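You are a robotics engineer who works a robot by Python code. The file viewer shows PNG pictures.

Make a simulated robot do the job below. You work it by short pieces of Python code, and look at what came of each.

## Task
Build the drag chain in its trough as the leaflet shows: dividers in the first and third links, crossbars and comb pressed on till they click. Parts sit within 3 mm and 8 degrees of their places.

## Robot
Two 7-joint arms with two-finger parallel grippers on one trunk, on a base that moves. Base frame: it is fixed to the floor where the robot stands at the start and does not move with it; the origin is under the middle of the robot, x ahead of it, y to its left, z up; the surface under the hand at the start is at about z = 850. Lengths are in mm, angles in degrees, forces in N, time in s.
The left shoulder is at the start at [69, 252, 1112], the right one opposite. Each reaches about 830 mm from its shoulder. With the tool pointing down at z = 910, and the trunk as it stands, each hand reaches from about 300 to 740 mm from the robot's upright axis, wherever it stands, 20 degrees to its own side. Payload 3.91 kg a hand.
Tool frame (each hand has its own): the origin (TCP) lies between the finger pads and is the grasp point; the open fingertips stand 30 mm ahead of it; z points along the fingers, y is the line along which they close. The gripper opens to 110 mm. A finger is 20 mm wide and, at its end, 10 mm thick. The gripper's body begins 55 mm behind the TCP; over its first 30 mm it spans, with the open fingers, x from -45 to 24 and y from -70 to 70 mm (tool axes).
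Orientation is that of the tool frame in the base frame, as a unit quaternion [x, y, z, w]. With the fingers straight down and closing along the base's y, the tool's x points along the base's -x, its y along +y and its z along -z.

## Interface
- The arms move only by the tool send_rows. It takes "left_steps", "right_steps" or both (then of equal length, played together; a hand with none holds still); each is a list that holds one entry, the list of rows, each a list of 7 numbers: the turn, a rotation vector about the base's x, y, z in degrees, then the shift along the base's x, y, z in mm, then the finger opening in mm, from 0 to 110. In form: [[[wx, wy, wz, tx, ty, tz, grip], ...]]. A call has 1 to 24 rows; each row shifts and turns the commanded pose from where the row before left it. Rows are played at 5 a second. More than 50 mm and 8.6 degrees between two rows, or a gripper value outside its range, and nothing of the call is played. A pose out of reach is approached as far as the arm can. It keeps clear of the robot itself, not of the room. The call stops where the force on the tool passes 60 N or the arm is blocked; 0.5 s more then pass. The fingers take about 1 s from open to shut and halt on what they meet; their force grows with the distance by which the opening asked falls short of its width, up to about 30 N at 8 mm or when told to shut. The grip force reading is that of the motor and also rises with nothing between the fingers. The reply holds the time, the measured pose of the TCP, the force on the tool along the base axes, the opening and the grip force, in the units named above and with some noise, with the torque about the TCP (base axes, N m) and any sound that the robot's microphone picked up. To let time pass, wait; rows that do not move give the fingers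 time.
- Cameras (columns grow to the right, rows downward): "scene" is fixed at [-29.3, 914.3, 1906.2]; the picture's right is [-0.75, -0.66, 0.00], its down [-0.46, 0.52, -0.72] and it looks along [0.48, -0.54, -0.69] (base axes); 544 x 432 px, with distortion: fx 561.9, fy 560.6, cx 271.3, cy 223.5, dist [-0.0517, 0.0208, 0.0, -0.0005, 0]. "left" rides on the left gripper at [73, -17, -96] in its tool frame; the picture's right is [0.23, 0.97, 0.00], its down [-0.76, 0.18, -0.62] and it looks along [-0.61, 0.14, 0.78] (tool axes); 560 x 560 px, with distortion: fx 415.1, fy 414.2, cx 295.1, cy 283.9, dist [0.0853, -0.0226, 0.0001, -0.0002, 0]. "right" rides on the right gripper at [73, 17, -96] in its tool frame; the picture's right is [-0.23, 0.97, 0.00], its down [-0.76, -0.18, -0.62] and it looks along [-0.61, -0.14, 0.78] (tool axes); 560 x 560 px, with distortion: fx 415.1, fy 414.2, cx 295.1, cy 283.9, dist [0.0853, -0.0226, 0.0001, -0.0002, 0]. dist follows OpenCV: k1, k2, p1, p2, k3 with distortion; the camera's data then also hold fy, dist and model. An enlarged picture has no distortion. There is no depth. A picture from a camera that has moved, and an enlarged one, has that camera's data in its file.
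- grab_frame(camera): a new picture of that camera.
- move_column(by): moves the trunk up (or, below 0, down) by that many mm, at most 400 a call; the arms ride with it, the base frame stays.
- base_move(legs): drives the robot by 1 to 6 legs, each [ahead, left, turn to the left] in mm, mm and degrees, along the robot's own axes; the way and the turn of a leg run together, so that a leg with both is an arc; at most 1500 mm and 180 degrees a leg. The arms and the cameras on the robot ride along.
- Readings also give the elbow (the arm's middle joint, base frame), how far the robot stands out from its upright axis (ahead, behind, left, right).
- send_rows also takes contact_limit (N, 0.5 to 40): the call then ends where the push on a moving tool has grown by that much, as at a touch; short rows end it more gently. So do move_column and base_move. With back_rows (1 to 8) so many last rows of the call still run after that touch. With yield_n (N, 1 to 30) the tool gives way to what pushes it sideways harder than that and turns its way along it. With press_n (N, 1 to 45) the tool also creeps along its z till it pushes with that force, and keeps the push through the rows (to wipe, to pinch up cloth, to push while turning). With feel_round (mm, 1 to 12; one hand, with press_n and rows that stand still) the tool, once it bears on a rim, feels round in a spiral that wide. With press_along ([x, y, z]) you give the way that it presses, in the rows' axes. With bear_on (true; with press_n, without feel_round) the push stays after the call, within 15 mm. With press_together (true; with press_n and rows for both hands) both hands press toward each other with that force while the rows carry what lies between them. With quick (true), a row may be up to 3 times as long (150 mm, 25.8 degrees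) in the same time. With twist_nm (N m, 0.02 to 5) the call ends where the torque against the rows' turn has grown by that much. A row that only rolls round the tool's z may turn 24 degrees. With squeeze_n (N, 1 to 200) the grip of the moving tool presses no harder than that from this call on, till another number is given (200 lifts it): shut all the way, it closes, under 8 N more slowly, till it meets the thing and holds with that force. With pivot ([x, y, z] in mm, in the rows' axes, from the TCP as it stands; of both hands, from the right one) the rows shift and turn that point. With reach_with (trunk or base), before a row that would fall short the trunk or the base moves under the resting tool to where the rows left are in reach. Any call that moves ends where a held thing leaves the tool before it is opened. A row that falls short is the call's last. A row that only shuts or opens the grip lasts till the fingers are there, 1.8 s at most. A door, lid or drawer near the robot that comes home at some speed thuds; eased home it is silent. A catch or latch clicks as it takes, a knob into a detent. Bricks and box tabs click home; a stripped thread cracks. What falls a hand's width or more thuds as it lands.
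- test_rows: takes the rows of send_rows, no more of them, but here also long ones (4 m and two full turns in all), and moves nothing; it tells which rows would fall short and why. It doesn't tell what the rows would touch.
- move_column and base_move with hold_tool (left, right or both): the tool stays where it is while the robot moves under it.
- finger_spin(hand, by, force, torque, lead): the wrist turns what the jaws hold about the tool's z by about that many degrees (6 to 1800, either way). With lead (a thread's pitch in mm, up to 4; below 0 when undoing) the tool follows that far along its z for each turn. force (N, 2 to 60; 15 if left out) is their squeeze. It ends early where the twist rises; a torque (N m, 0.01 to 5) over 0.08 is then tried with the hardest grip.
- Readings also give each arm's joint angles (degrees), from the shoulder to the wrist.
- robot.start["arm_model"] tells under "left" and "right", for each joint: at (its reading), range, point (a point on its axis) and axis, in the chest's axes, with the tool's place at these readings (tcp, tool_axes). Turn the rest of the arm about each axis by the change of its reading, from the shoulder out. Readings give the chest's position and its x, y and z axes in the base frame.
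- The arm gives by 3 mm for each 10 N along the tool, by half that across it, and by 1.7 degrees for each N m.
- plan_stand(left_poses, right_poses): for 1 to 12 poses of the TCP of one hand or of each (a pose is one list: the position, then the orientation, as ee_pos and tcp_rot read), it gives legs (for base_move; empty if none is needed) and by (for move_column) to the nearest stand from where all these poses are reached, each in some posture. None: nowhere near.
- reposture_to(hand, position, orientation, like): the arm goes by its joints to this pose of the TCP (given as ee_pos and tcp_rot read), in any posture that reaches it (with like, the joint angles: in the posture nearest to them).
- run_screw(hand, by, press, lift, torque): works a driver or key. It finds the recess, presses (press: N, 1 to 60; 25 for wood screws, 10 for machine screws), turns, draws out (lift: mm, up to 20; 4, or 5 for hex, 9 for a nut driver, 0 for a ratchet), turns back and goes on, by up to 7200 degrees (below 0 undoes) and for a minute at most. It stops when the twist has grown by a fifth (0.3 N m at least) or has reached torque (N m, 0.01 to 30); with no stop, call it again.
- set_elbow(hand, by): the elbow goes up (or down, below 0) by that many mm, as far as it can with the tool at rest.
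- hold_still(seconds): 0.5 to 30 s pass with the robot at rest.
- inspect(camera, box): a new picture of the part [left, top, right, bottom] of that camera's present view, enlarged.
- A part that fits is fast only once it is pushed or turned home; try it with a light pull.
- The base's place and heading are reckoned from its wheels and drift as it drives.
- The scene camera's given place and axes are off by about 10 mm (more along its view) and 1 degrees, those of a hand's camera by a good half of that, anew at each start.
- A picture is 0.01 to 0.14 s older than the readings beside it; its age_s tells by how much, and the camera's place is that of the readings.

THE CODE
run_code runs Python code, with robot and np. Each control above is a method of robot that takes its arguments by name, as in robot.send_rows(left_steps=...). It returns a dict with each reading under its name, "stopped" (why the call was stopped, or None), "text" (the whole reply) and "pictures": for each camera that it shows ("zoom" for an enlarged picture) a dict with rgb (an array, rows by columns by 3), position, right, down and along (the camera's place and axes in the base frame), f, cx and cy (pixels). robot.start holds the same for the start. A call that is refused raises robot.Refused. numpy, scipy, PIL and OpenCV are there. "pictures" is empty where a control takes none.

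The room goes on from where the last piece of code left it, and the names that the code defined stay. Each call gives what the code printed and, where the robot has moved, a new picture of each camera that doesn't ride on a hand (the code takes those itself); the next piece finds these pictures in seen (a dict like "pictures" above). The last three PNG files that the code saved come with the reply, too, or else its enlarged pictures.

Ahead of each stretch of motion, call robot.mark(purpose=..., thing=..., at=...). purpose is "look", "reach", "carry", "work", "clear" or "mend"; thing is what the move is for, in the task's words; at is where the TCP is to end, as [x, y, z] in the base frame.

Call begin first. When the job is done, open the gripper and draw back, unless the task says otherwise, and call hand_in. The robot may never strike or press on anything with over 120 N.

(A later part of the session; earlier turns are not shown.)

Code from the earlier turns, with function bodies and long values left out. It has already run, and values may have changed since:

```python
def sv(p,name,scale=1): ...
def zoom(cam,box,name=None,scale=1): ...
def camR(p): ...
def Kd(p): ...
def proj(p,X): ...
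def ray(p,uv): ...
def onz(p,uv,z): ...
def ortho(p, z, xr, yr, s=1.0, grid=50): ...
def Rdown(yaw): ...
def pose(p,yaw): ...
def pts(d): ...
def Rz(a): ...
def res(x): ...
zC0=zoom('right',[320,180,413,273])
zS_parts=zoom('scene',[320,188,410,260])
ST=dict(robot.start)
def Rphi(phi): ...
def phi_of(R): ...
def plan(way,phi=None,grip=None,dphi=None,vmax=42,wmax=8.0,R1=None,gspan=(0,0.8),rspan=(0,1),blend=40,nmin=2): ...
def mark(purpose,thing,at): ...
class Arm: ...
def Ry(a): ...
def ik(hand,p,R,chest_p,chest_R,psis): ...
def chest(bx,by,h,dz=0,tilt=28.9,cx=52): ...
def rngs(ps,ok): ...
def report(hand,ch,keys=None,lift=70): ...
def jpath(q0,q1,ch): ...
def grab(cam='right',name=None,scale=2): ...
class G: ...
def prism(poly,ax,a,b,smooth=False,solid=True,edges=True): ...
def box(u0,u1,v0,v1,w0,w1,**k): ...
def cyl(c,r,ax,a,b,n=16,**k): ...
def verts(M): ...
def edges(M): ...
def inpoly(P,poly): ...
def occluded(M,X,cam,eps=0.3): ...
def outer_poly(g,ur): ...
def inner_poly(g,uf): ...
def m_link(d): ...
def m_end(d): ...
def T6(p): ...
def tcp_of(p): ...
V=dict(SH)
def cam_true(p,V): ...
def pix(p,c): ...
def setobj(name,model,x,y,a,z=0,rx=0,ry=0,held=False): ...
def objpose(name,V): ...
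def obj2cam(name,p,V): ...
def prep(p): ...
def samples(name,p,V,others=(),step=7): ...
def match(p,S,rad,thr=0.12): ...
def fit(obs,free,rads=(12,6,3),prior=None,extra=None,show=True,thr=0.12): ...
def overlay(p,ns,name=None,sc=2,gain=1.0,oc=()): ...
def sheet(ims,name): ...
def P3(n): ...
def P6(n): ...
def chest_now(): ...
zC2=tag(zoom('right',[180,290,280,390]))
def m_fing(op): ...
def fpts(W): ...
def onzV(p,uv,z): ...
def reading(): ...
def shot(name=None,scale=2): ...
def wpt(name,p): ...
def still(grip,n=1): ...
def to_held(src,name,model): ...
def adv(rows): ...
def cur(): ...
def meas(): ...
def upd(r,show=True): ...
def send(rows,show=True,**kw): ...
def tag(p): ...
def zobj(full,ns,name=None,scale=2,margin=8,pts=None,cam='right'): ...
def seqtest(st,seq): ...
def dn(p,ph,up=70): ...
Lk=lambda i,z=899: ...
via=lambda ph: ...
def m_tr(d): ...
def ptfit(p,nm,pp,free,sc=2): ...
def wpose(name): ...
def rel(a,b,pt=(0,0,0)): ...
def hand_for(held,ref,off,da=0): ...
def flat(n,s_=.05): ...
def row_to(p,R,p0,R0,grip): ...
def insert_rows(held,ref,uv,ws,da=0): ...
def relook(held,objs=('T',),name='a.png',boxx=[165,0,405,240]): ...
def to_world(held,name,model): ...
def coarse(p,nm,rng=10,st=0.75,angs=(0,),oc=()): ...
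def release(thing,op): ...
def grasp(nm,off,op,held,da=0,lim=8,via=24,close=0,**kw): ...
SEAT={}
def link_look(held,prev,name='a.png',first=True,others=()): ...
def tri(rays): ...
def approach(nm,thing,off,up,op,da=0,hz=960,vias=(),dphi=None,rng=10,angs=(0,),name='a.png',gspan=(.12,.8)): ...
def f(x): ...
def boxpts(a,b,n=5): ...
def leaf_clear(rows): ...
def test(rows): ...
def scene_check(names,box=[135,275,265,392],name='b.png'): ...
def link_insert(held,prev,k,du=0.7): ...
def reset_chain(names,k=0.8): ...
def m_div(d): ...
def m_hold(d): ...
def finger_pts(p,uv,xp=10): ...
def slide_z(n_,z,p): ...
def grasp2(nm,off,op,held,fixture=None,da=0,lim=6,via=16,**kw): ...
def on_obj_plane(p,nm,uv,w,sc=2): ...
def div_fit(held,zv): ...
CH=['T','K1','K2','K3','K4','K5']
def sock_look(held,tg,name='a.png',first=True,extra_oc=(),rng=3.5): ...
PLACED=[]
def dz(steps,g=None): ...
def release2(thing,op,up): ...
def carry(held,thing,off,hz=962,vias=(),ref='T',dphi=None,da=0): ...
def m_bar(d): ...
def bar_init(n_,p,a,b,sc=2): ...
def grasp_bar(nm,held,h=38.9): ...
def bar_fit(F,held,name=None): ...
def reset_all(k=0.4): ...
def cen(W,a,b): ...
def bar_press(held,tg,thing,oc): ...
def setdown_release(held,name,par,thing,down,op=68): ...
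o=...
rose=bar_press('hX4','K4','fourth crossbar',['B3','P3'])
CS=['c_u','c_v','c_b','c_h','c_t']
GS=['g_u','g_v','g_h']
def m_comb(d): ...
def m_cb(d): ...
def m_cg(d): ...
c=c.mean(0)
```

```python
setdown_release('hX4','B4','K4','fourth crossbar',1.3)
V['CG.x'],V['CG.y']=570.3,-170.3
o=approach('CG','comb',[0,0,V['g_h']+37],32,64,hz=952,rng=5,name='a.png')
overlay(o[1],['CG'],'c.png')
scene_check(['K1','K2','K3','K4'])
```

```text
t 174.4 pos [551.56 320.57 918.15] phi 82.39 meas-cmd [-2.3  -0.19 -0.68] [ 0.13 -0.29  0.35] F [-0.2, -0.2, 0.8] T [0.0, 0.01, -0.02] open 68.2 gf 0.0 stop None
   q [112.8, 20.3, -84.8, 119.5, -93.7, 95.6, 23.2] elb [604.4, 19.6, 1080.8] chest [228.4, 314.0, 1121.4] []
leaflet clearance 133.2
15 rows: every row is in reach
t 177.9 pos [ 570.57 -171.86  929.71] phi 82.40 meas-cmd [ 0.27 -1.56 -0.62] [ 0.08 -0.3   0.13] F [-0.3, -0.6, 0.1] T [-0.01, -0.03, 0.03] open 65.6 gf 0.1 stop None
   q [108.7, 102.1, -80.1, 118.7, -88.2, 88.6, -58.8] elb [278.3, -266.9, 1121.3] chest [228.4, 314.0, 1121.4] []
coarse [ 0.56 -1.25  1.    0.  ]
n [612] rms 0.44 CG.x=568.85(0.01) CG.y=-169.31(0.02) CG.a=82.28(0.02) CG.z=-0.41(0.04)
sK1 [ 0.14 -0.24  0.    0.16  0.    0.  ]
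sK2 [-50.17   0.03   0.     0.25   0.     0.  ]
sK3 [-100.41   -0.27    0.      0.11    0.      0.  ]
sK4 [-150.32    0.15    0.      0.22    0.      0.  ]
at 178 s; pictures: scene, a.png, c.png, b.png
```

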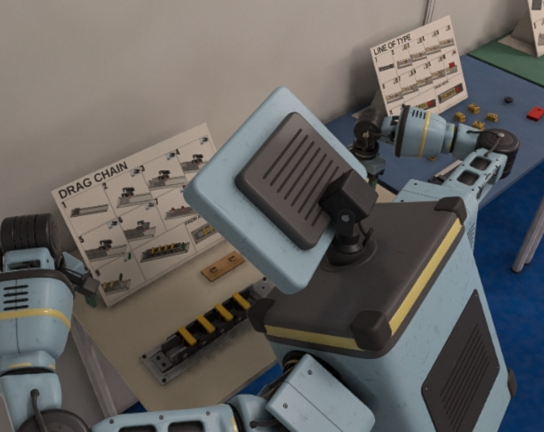

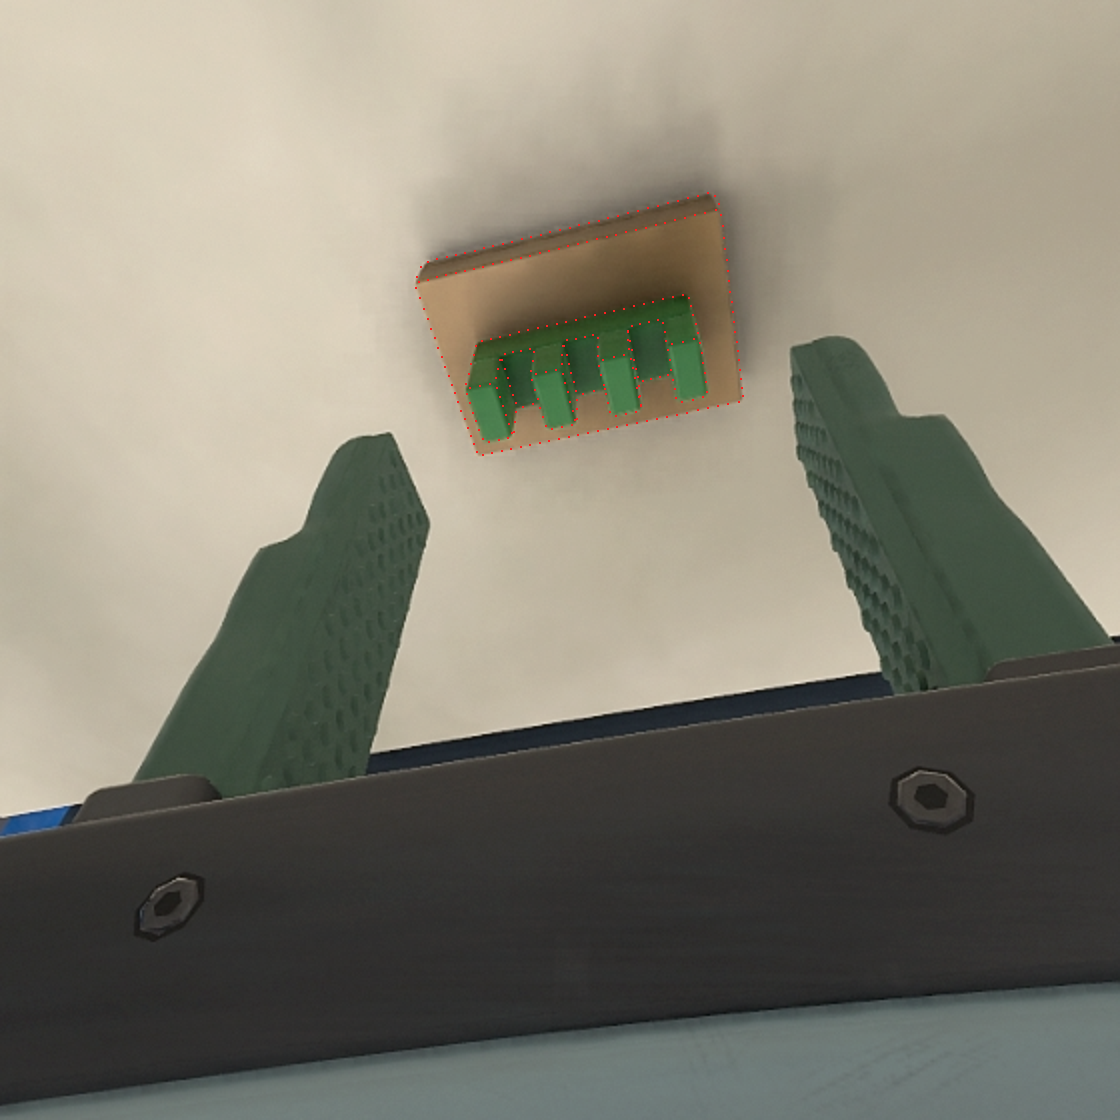

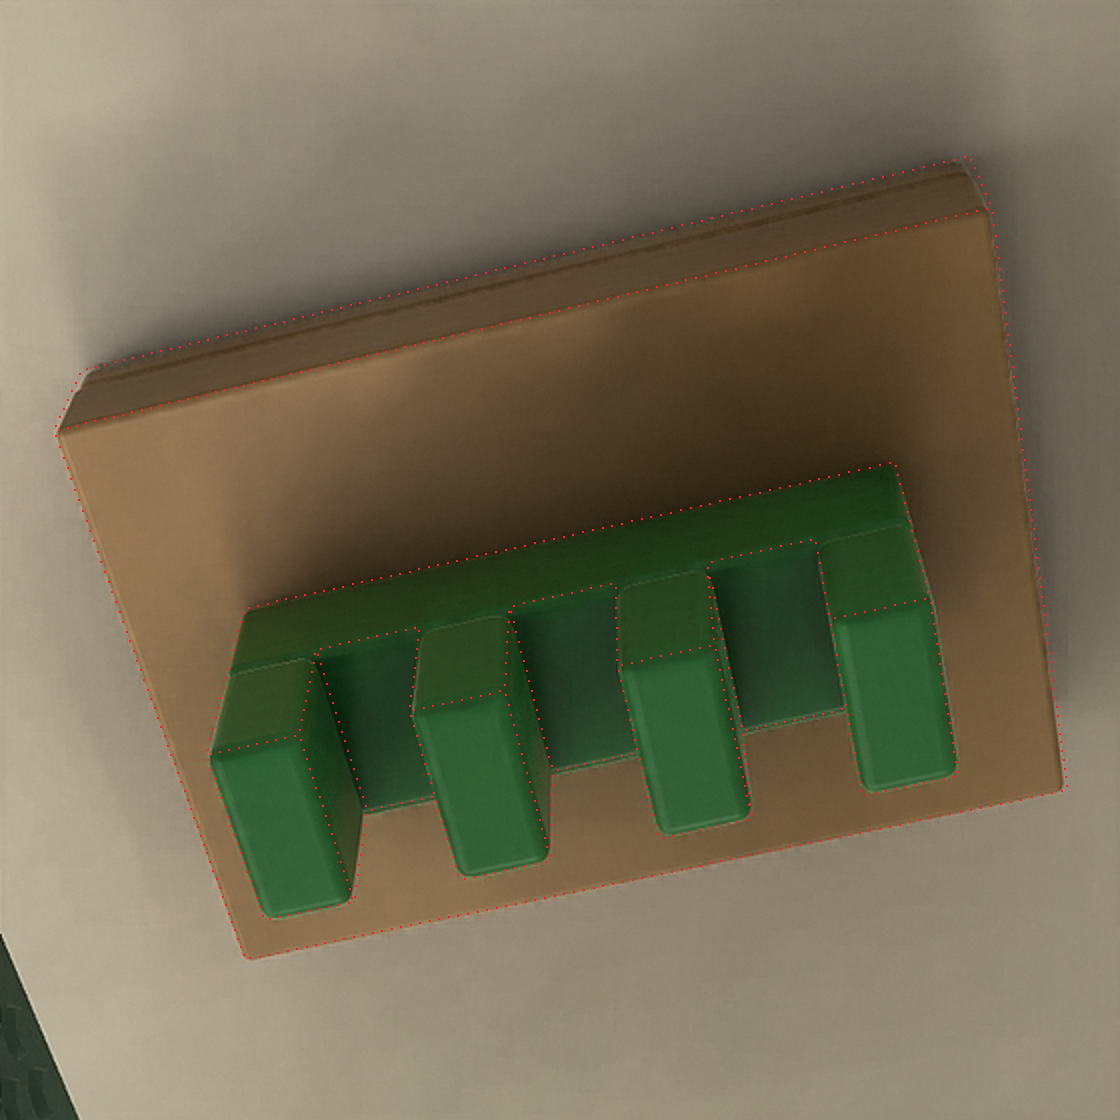

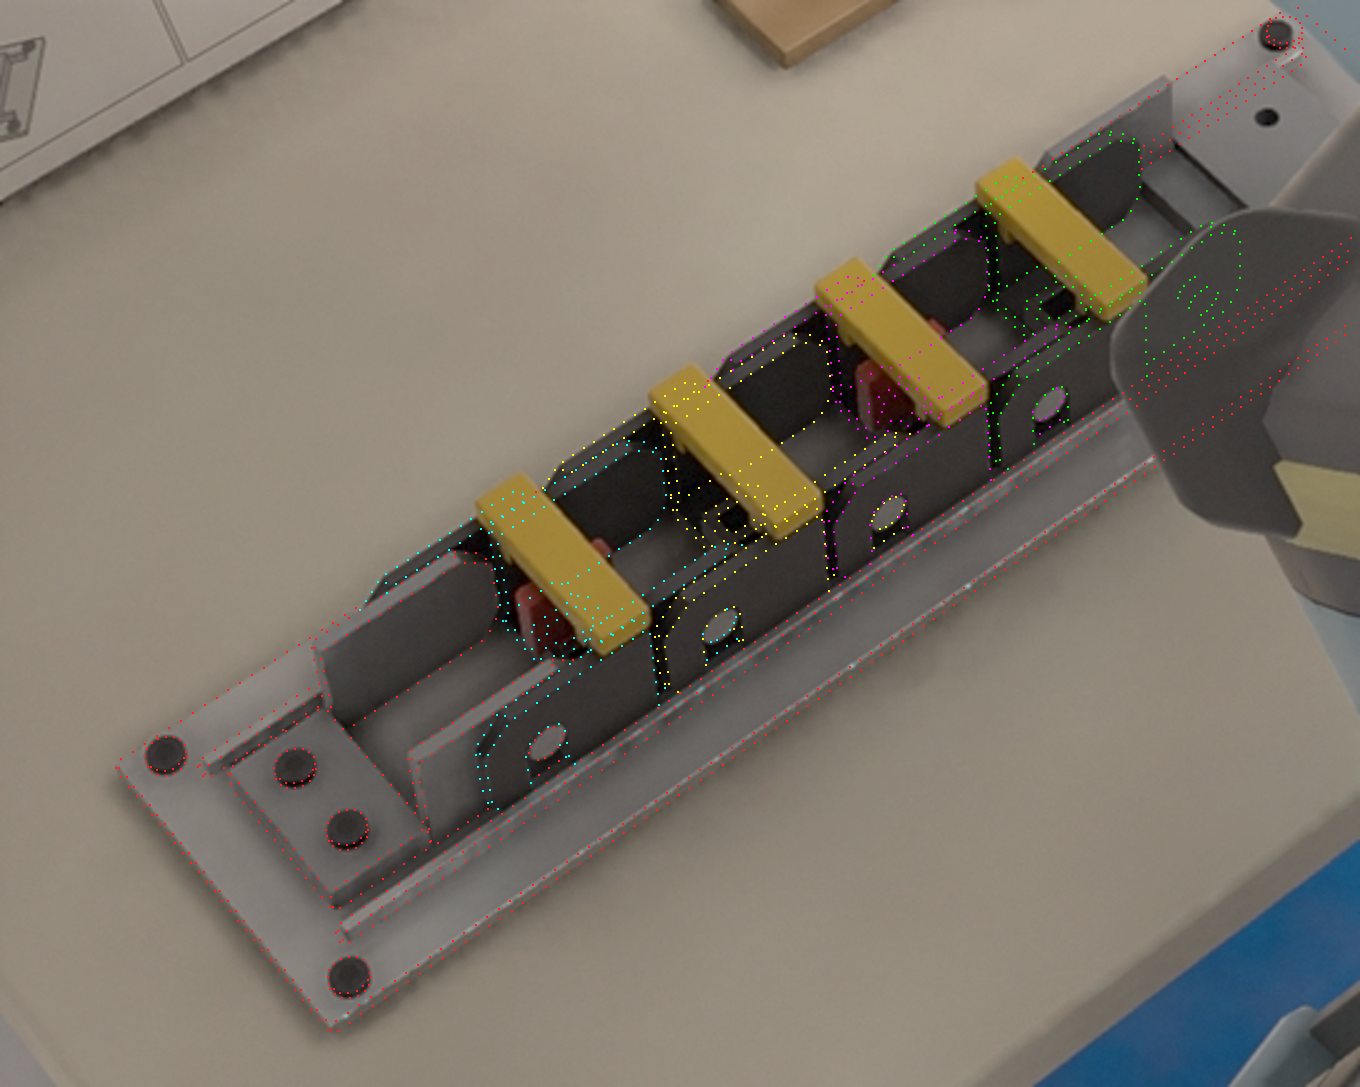

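```python
import inspect as _i
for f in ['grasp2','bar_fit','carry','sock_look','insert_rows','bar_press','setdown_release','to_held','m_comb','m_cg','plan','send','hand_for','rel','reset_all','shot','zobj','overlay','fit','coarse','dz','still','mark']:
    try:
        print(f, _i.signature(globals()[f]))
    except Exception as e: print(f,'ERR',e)
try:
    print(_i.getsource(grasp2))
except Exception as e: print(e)
print(cur(), ST['meas'])
print({k:(round(v,2) if isinstance(v,float) else v) for k,v in V.items() if k.startswith('CG') or k.startswith('g_') or k.startswith('K5') or k.startswith('c_')})
F=shot()
print(type(F), F.keys() if hasattr(F,'keys') else None)
```

```text
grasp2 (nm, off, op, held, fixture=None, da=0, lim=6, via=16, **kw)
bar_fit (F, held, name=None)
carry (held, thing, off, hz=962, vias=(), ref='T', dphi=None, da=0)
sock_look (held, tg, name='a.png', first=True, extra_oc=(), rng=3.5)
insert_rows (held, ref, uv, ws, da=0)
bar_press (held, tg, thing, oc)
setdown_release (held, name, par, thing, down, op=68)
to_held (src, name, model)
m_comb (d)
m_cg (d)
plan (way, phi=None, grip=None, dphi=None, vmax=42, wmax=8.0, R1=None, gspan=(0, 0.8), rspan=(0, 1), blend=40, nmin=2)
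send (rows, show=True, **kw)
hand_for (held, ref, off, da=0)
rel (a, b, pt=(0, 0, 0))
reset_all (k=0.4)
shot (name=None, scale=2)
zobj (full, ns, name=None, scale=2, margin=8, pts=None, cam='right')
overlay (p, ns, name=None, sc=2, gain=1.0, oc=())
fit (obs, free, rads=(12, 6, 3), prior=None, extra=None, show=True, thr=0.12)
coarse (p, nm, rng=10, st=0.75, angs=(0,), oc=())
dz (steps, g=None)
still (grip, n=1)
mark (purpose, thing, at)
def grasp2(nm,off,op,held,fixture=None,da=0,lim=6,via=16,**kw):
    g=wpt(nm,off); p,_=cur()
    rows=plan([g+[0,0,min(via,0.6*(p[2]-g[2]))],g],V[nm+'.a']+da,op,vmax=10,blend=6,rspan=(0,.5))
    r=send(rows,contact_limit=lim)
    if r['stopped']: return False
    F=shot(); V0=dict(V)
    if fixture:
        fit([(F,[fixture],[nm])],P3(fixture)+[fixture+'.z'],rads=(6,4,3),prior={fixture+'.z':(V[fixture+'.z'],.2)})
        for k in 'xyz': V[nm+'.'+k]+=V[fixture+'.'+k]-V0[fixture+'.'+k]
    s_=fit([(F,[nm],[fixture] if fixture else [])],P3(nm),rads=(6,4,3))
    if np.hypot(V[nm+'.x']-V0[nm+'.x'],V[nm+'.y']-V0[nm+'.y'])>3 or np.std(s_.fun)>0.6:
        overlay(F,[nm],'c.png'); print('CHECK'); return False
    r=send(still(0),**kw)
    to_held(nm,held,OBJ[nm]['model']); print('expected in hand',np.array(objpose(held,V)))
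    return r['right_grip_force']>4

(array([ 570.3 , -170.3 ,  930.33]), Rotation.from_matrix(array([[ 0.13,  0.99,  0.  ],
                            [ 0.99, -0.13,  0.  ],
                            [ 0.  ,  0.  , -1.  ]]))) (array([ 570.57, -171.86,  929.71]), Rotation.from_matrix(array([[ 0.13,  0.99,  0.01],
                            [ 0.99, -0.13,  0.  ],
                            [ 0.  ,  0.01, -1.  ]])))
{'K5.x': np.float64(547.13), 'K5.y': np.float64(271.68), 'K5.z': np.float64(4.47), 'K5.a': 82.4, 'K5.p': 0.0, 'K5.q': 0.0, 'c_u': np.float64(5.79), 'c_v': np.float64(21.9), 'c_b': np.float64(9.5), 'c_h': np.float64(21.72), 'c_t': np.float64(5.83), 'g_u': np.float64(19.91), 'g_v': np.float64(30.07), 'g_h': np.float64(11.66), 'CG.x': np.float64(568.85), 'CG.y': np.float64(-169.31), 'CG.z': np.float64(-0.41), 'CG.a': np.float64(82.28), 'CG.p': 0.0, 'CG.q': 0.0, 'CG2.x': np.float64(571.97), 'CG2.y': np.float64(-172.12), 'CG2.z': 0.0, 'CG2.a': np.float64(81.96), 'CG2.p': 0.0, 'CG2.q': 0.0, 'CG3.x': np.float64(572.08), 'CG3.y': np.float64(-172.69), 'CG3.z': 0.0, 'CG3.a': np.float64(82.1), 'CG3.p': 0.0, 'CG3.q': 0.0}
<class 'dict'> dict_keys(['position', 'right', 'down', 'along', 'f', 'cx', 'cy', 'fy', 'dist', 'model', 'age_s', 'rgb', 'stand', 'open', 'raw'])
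at 178 s; pictures: none, as the robot has not moved
```

```python
Z=zobj(F,['CG'],margin=30)
overlay(F,['CG'],'a.png')
```

```text
at 178 s; pictures: a.png
```

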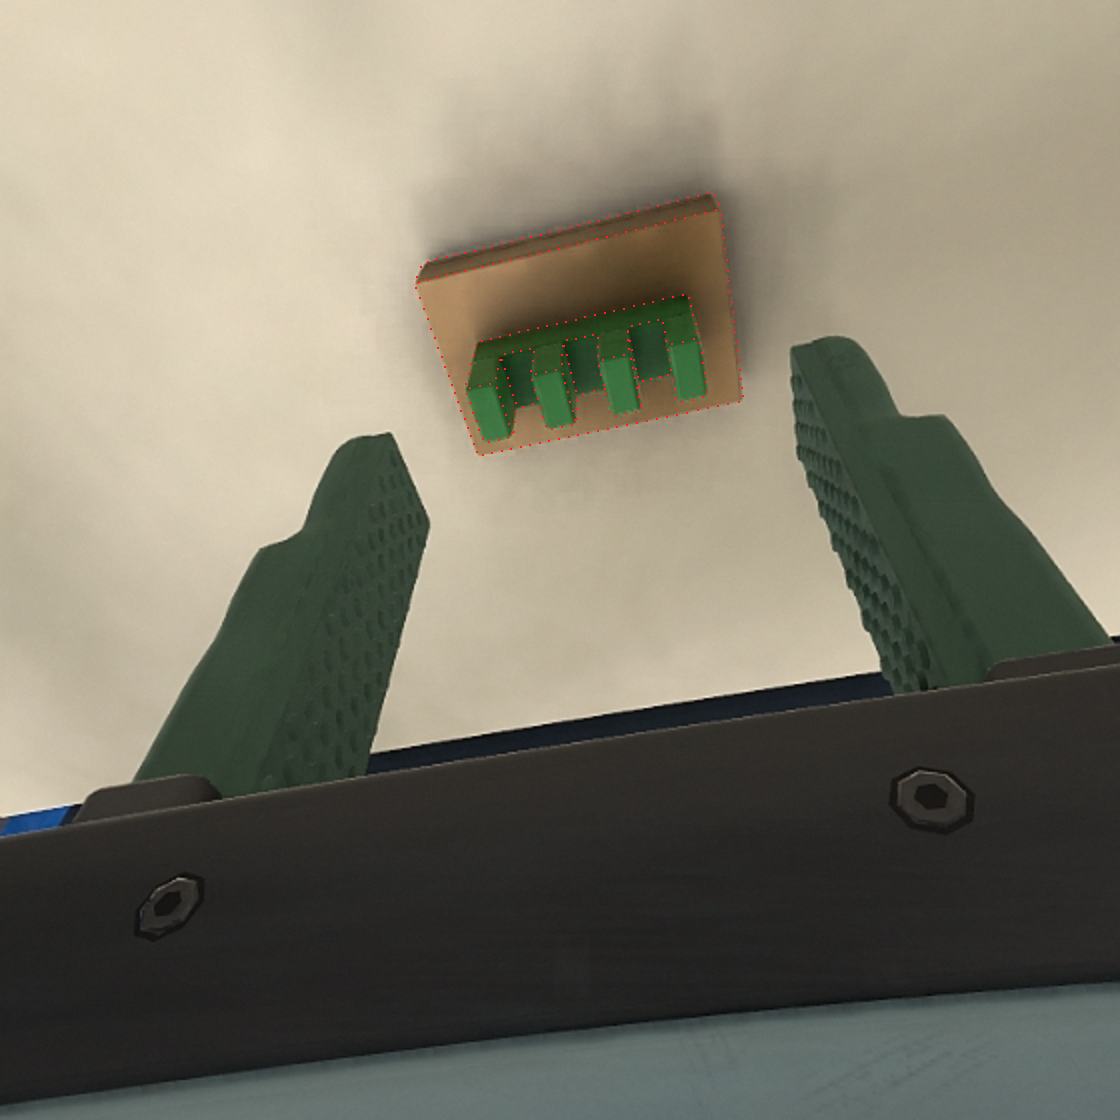

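```python
print({k:round(float(v),2) for k,v in V.items() if '.' not in k})
print(CH,PLACED,SEAT)
print(wpt('CG',[0,0,V['g_h']+37]))
```

```text
{'H': 33.52, 'Wo': 26.49, 'Wi': 22.58, 'wo': 22.02, 'wi': 18.02, 'uh': 41.07, 'ch': 7.9, 'cz': 7.71, 'cb': 4.18, 'cbz': 6.22, 'ur': -6.01, 'uf': 6.0, 'up': -40.91, 'us': 25.03, 'slw': 5.53, 'cm': 2.08, 'cmz': 3.58, 'st': 22.18, 'c2': 2.89, 'ph': 16.7, 'pr': 5.01, 'pw': 26.36, 'sl': 7.95, 'sw': 5.92, 'sh': 11.72, 'bl': 8.12, 'bh': 3.89, 'il': 5.44, 'iw': 3.45, 'e_r': -5.95, 'e_b': -42.98, 'e_h': 11.89, 'e_f': 6.92, 'e_fh': 7.63, 'e_hu': -29.02, 'e_hv': 12.04, 'e_hr': 3.44, 'mt0': -1.58, 'mt1': 1.4, 'mt2': 3.59, 'mt3': 0.32, 'mt4': 0.08, 'mt5': 0.07, 'zt': 849.67, 'fw': 10.0, 'fo': 0.3, 'fz': 30.0, 's0x': 0.03, 's0y': -2.62, 's0a': -0.33, 's0z': 0.09, 't_w': 45.84, 't_h': 4.0, 't_u0': -268.0, 't_u1': 99.67, 't_ri': 27.93, 't_ro': 30.65, 't_rh': 4.46, 't_r0': -257.0, 't_r1': 85.98, 't_cu': 55.89, 't_b0': 56.13, 't_b1': 82.72, 't_bh': 8.13, 't_bw': 21.77, 't_s0': -259.0, 't_s1': 89.81, 't_sv': 38.97, 't_sr': 4.83, 't_sh': 2.07, 't_bs': 70.88, 't_bv': 11.01, 'ms0': 4.21, 'ms1': 2.29, 'ms2': 11.18, 'ms3': 0.94, 'ms4': 0.88, 'ms5': -0.06, 'd_l': 11.73, 'd_w': 2.9, 'd_t': 9.17, 'd_h': 29.28, 'd_tl': 5.0, 'd_tw': 3.0, 'h_l': 54.97, 'h_w': 22.06, 'h_h': 6.95, 'h_s': 30.24, 'sxx': 0.46, 'sxy': -0.61, 'x_u': 6.92, 'x_v': 26.08, 'x_t': 5.61, 'x_f': 7.7, 'x_fu': 5.76, 'x_fo': 17.59, 'x_fi': 13.63, 'x_c': 1.46, 'x_cz': 1.81, 'c_u': 5.79, 'c_v': 21.9, 'c_b': 9.5, 'c_h': 21.72, 'c_t': 5.83, 'g_u': 19.91, 'g_v': 30.07, 'g_h': 11.66}
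['T', 'K1', 'K2', 'K3', 'K4', 'K5'] ['P1', 'P3', 'B1', 'B2', 'B3', 'B4'] {'hV': 4, 'hX': 27}
[ 568.85 -169.31  897.92]
at 178 s; pictures: none, as the robot has not moved
```

```python
off=[0,0,V['g_h']+37]
mark('reach','comb',wpt('CG',off))
ok=grasp2('CG',off,56,'hC')
print(ok)
if ok:
    o=objpose('hC',V); print(o)
    setobj('hC',m_comb,V['hC.x'],0.15,V['hC.a'],V['hC.z']+V['g_h'],0,0,held=True)
    F=shot(); zq=bar_fit(F,'hC','a.png'); print(np.array(objpose('hC',V)))
```

```text
t 179.8 pos [ 568.15 -171.51  897.33] phi 82.36 meas-cmd [-0.7  -2.21 -0.59] [ 0.04 -0.26  0.08] F [-0.9, -0.4, -0.4] T [0.02, 0.01, 0.0] open 54.9 gf 0.1 stop None
   q [105.6, 102.2, -83.3, 119.1, -90.7, 82.8, -58.5] elb [275.8, -266.9, 1123.6] chest [228.4, 314.0, 1121.4] []
n [228] rms 0.38 CG.x=570.36(0.02) CG.y=-168.82(0.02) CG.a=82.49(0.08)
t 180.7 pos [ 569.  -171.1  897.3] phi 82.44 meas-cmd [ 0.14 -1.8  -0.61] [ 0.01 -0.52  0.16] F [0.9, 0.1, 0.4] T [0.0, -0.02, 0.0] open 43.3 gf 30.3 stop None
   q [105.5, 102.2, -83.3, 119.2, -90.8, 82.7, -58.4] elb [275.8, -266.9, 1123.6] chest [228.4, 314.0, 1121.4] ['right_mean force: [0.95, -0.16, 0.2]']
expected in hand [  0.68  -1.43 -48.66   0.21  -0.    -0.  ]
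True
[0.6836765156312485, -1.425695584334709, -48.6612604449665, 0.2133983172120025, -1.1688650094440255e-32, -4.412216897615669e-33]
n [417] rms 0.48 hC.x=0.56(0.02) hC.y=0.05(0.01) hC.z=-37.08(0.03) hC.a=0.04(0.04) hC.p=0.07(0.04) hC.q=0.54(0.07)
[  0.56   0.05 -37.08   0.04   0.07   0.54]
at 181 s; pictures: scene, a.png
```

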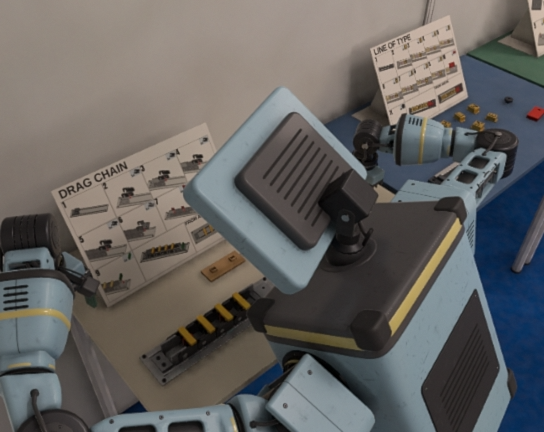

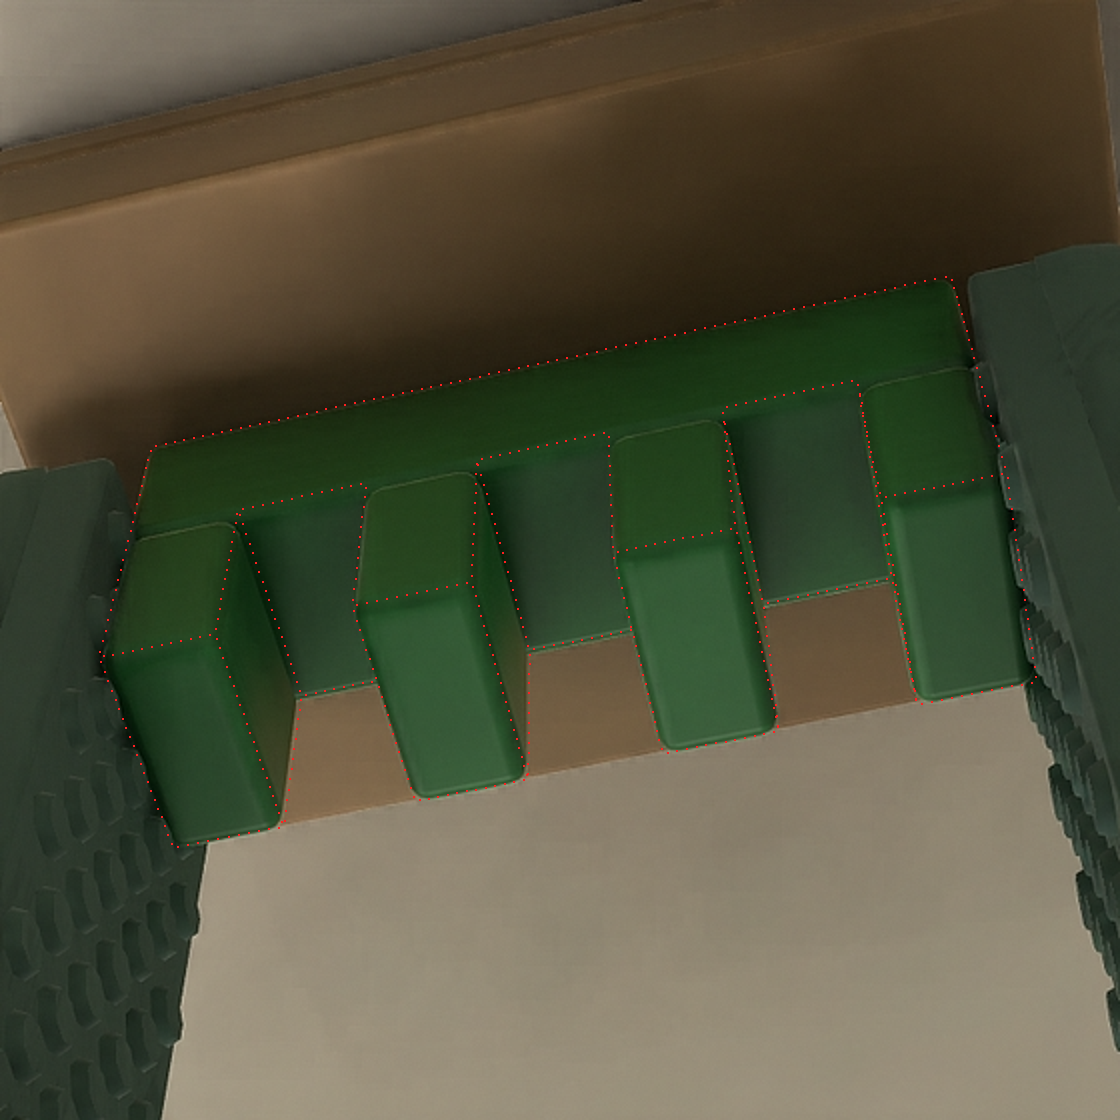

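```python
reset_all(k=0); SEAT['hC']=12
pt,_=hand_for('hC','K5',[-29,0,12]); mark('carry','comb',pt)
r=send(dz([3,7,10,10]))
F=shot('b.png'); zq=bar_fit(F,'hC','a.png'); print(np.array(objpose('hC',V)))
```

```text
t 181.9 pos [ 568.26 -170.44  928.5 ] phi 82.35 meas-cmd [-0.6  -1.13  0.59] [ 0.04 -0.55  0.07] F [0.4, 0.4, -0.3] T [0.02, 0.03, 0.0] open 43.3 gf 30.2 stop None
   q [106.9, 102.6, -79.0, 119.4, -88.2, 87.7, -58.6] elb [274.7, -267.8, 1124.5] chest [228.4, 314.0, 1121.5] []
n [420] rms 0.52 hC.x=0.40(0.02) hC.y=0.12(0.01) hC.z=-37.13(0.04) hC.a=-0.03(0.03) hC.p=0.16(0.04) hC.q=0.87(0.06)
[  0.4    0.12 -37.13  -0.03   0.16   0.87]
at 182 s; pictures: scene, b.png, a.png
```

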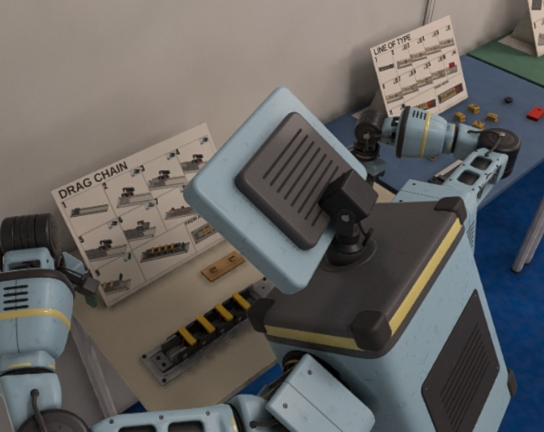

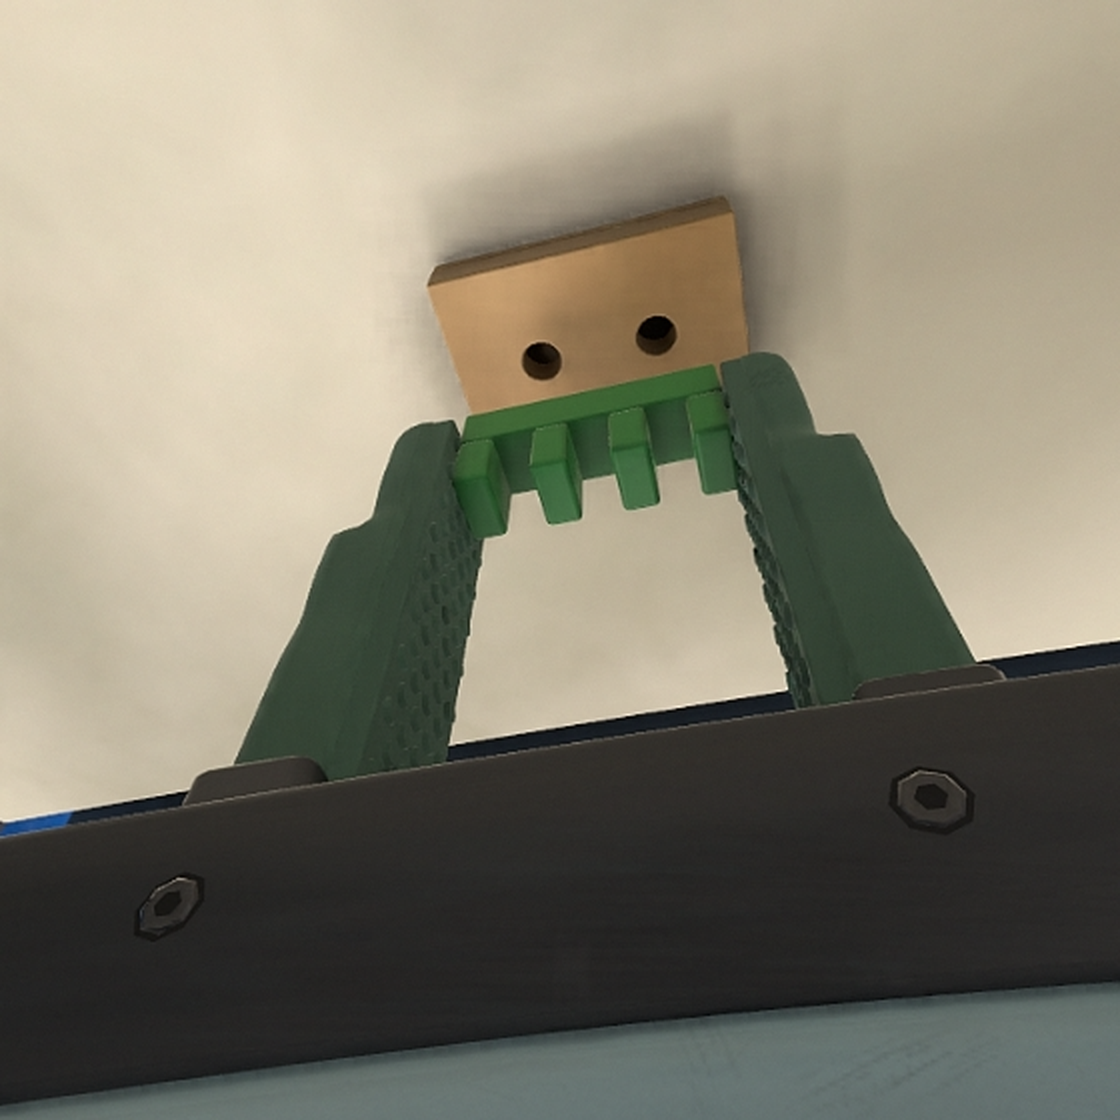

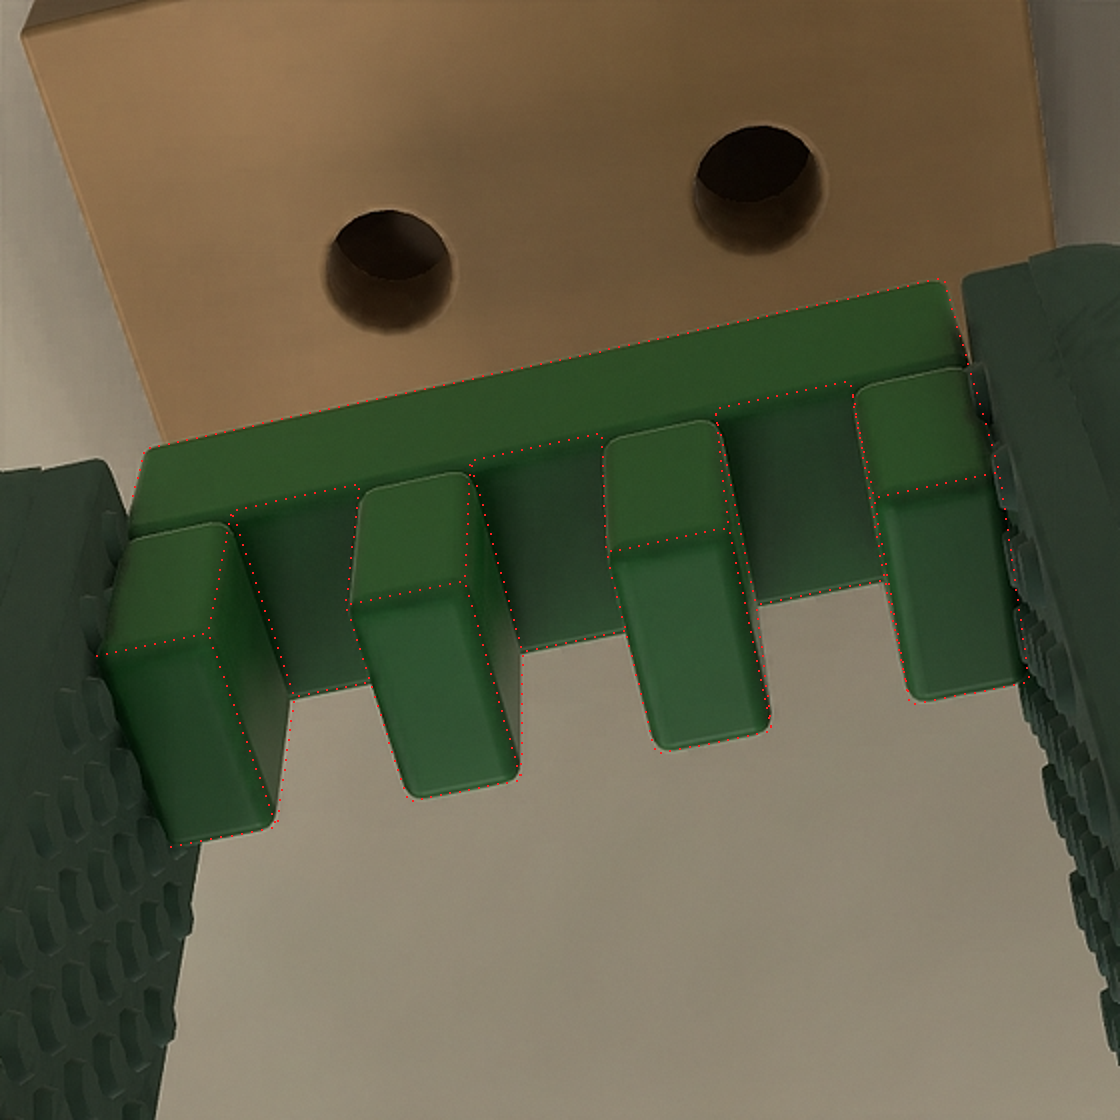

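```python
V['hC.q']=0.4; V['hC.p']=0.0; V['hC.x']=0.5
r=carry('hC','comb',[-29,0,25.5],hz=948,ref='K5')
if r and not r['stopped']:
    o=sock_look('hC','K5',extra_oc=['B4']); overlay(o[0],['K5','hC'],'b.png')
```

```text
leaflet clearance 139.8
16 rows: every row is in reach
t 185.1 pos [542.62 240.26 915.33] phi 82.42 meas-cmd [-0.15 -1.06  0.03] [-0.   -0.12 -0.03] F [0.3, -0.2, -0.6] T [0.0, 0.01, 0.02] open 43.3 gf 30.3 stop None
   q [110.5, 35.2, -83.2, 131.7, -94.0, 95.7, 20.3] elb [578.9, -66.1, 1076.0] chest [227.9, 313.6, 1122.5] []
coarse [0.52 1.   2.   0.  ]
n [443] rms 0.44 K5.x=547.45(0.01) K5.y=272.91(0.01) K5.a=82.45(0.02) K5.z=2.92(0.03)
held vs K5 [-31.17   0.62  25.58  -0.03   0.    -0.  ]
at 185 s; pictures: scene, a.png, b.png
```

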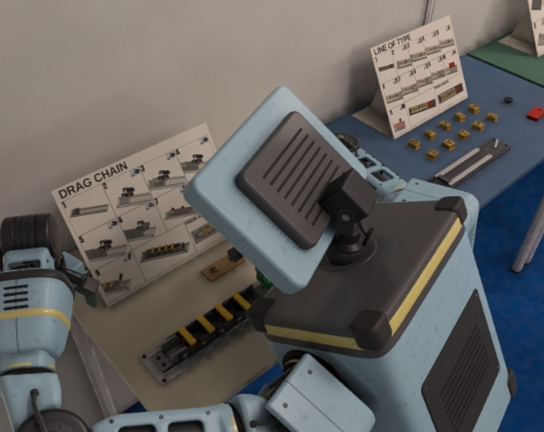

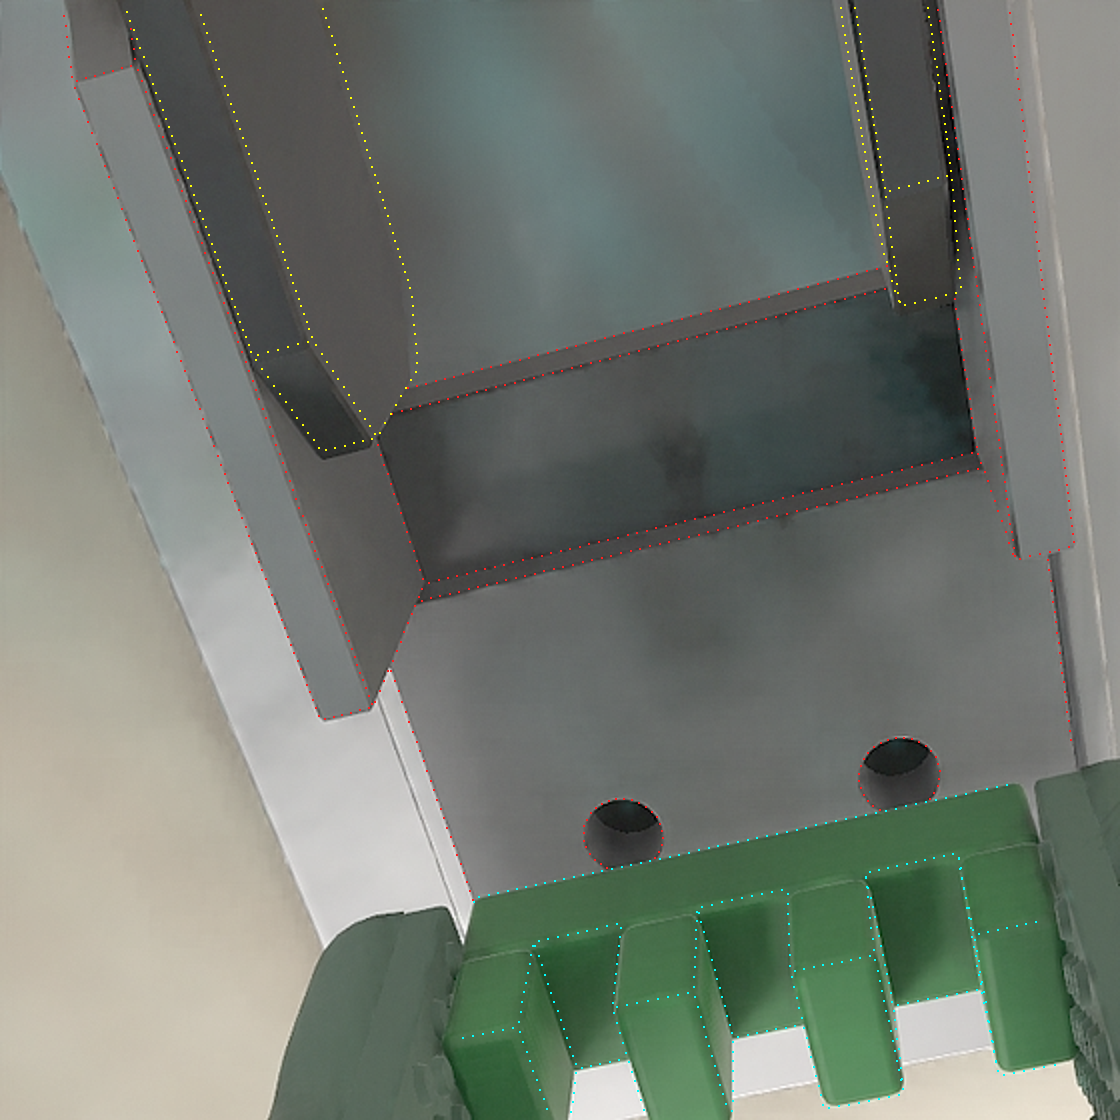

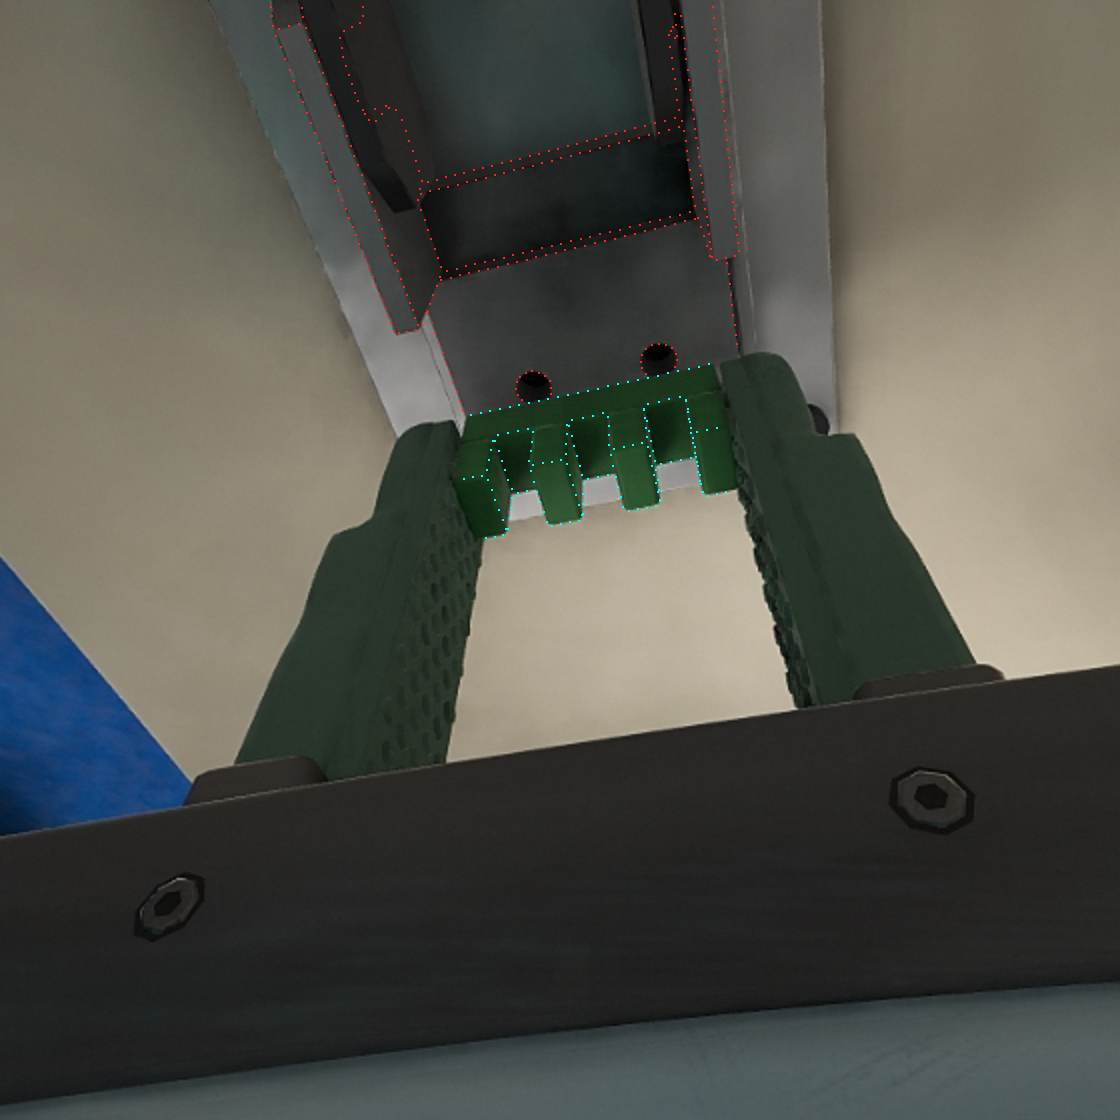

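```python
r=send(insert_rows('hC','K5',(-29.2,0.1),[24.6,23.0,21.8,21.0])+dz([0]),contact_limit=4)
o=sock_look('hC','K5',extra_oc=['B4'],rng=2); bar_fit(o[0],'hC'); print(rel('hC','K5'),rel('hC','K5',(0,0,-8)))
```

```text
t 186.3 pos [542.64 242.25 910.45] phi 82.36 meas-cmd [-0.91 -0.96 -0.27] [ 0.   -0.17 -0.12] F [0.6, -0.4, 0.5] T [-0.01, 0.0, -0.02] open 43.3 gf 30.0 stop None
   q [110.0, 35.0, -83.7, 131.4, -94.8, 95.4, 20.1] elb [578.7, -66.1, 1072.4] chest [227.9, 313.6, 1122.5] []
coarse [0.5 0.  0.5 0. ]
n [432] rms 0.44 K5.x=547.36(0.01) K5.y=273.18(0.01) K5.a=82.44(0.02) K5.z=3.14(0.03)
held vs K5 [-29.46  -0.03  20.77   0.01   0.    -0.  ]
n [413] rms 0.53 hC.x=0.39(0.02) hC.y=0.08(0.01) hC.z=-37.18(0.04) hC.a=0.04(0.04) hC.p=0.08(0.04) hC.q=0.91(0.06)
[-29.57  -0.07  20.73   0.08   0.08   0.51] [-29.64  -0.06  12.73   0.08   0.08   0.51]
at 186 s; pictures: scene, a.png
```

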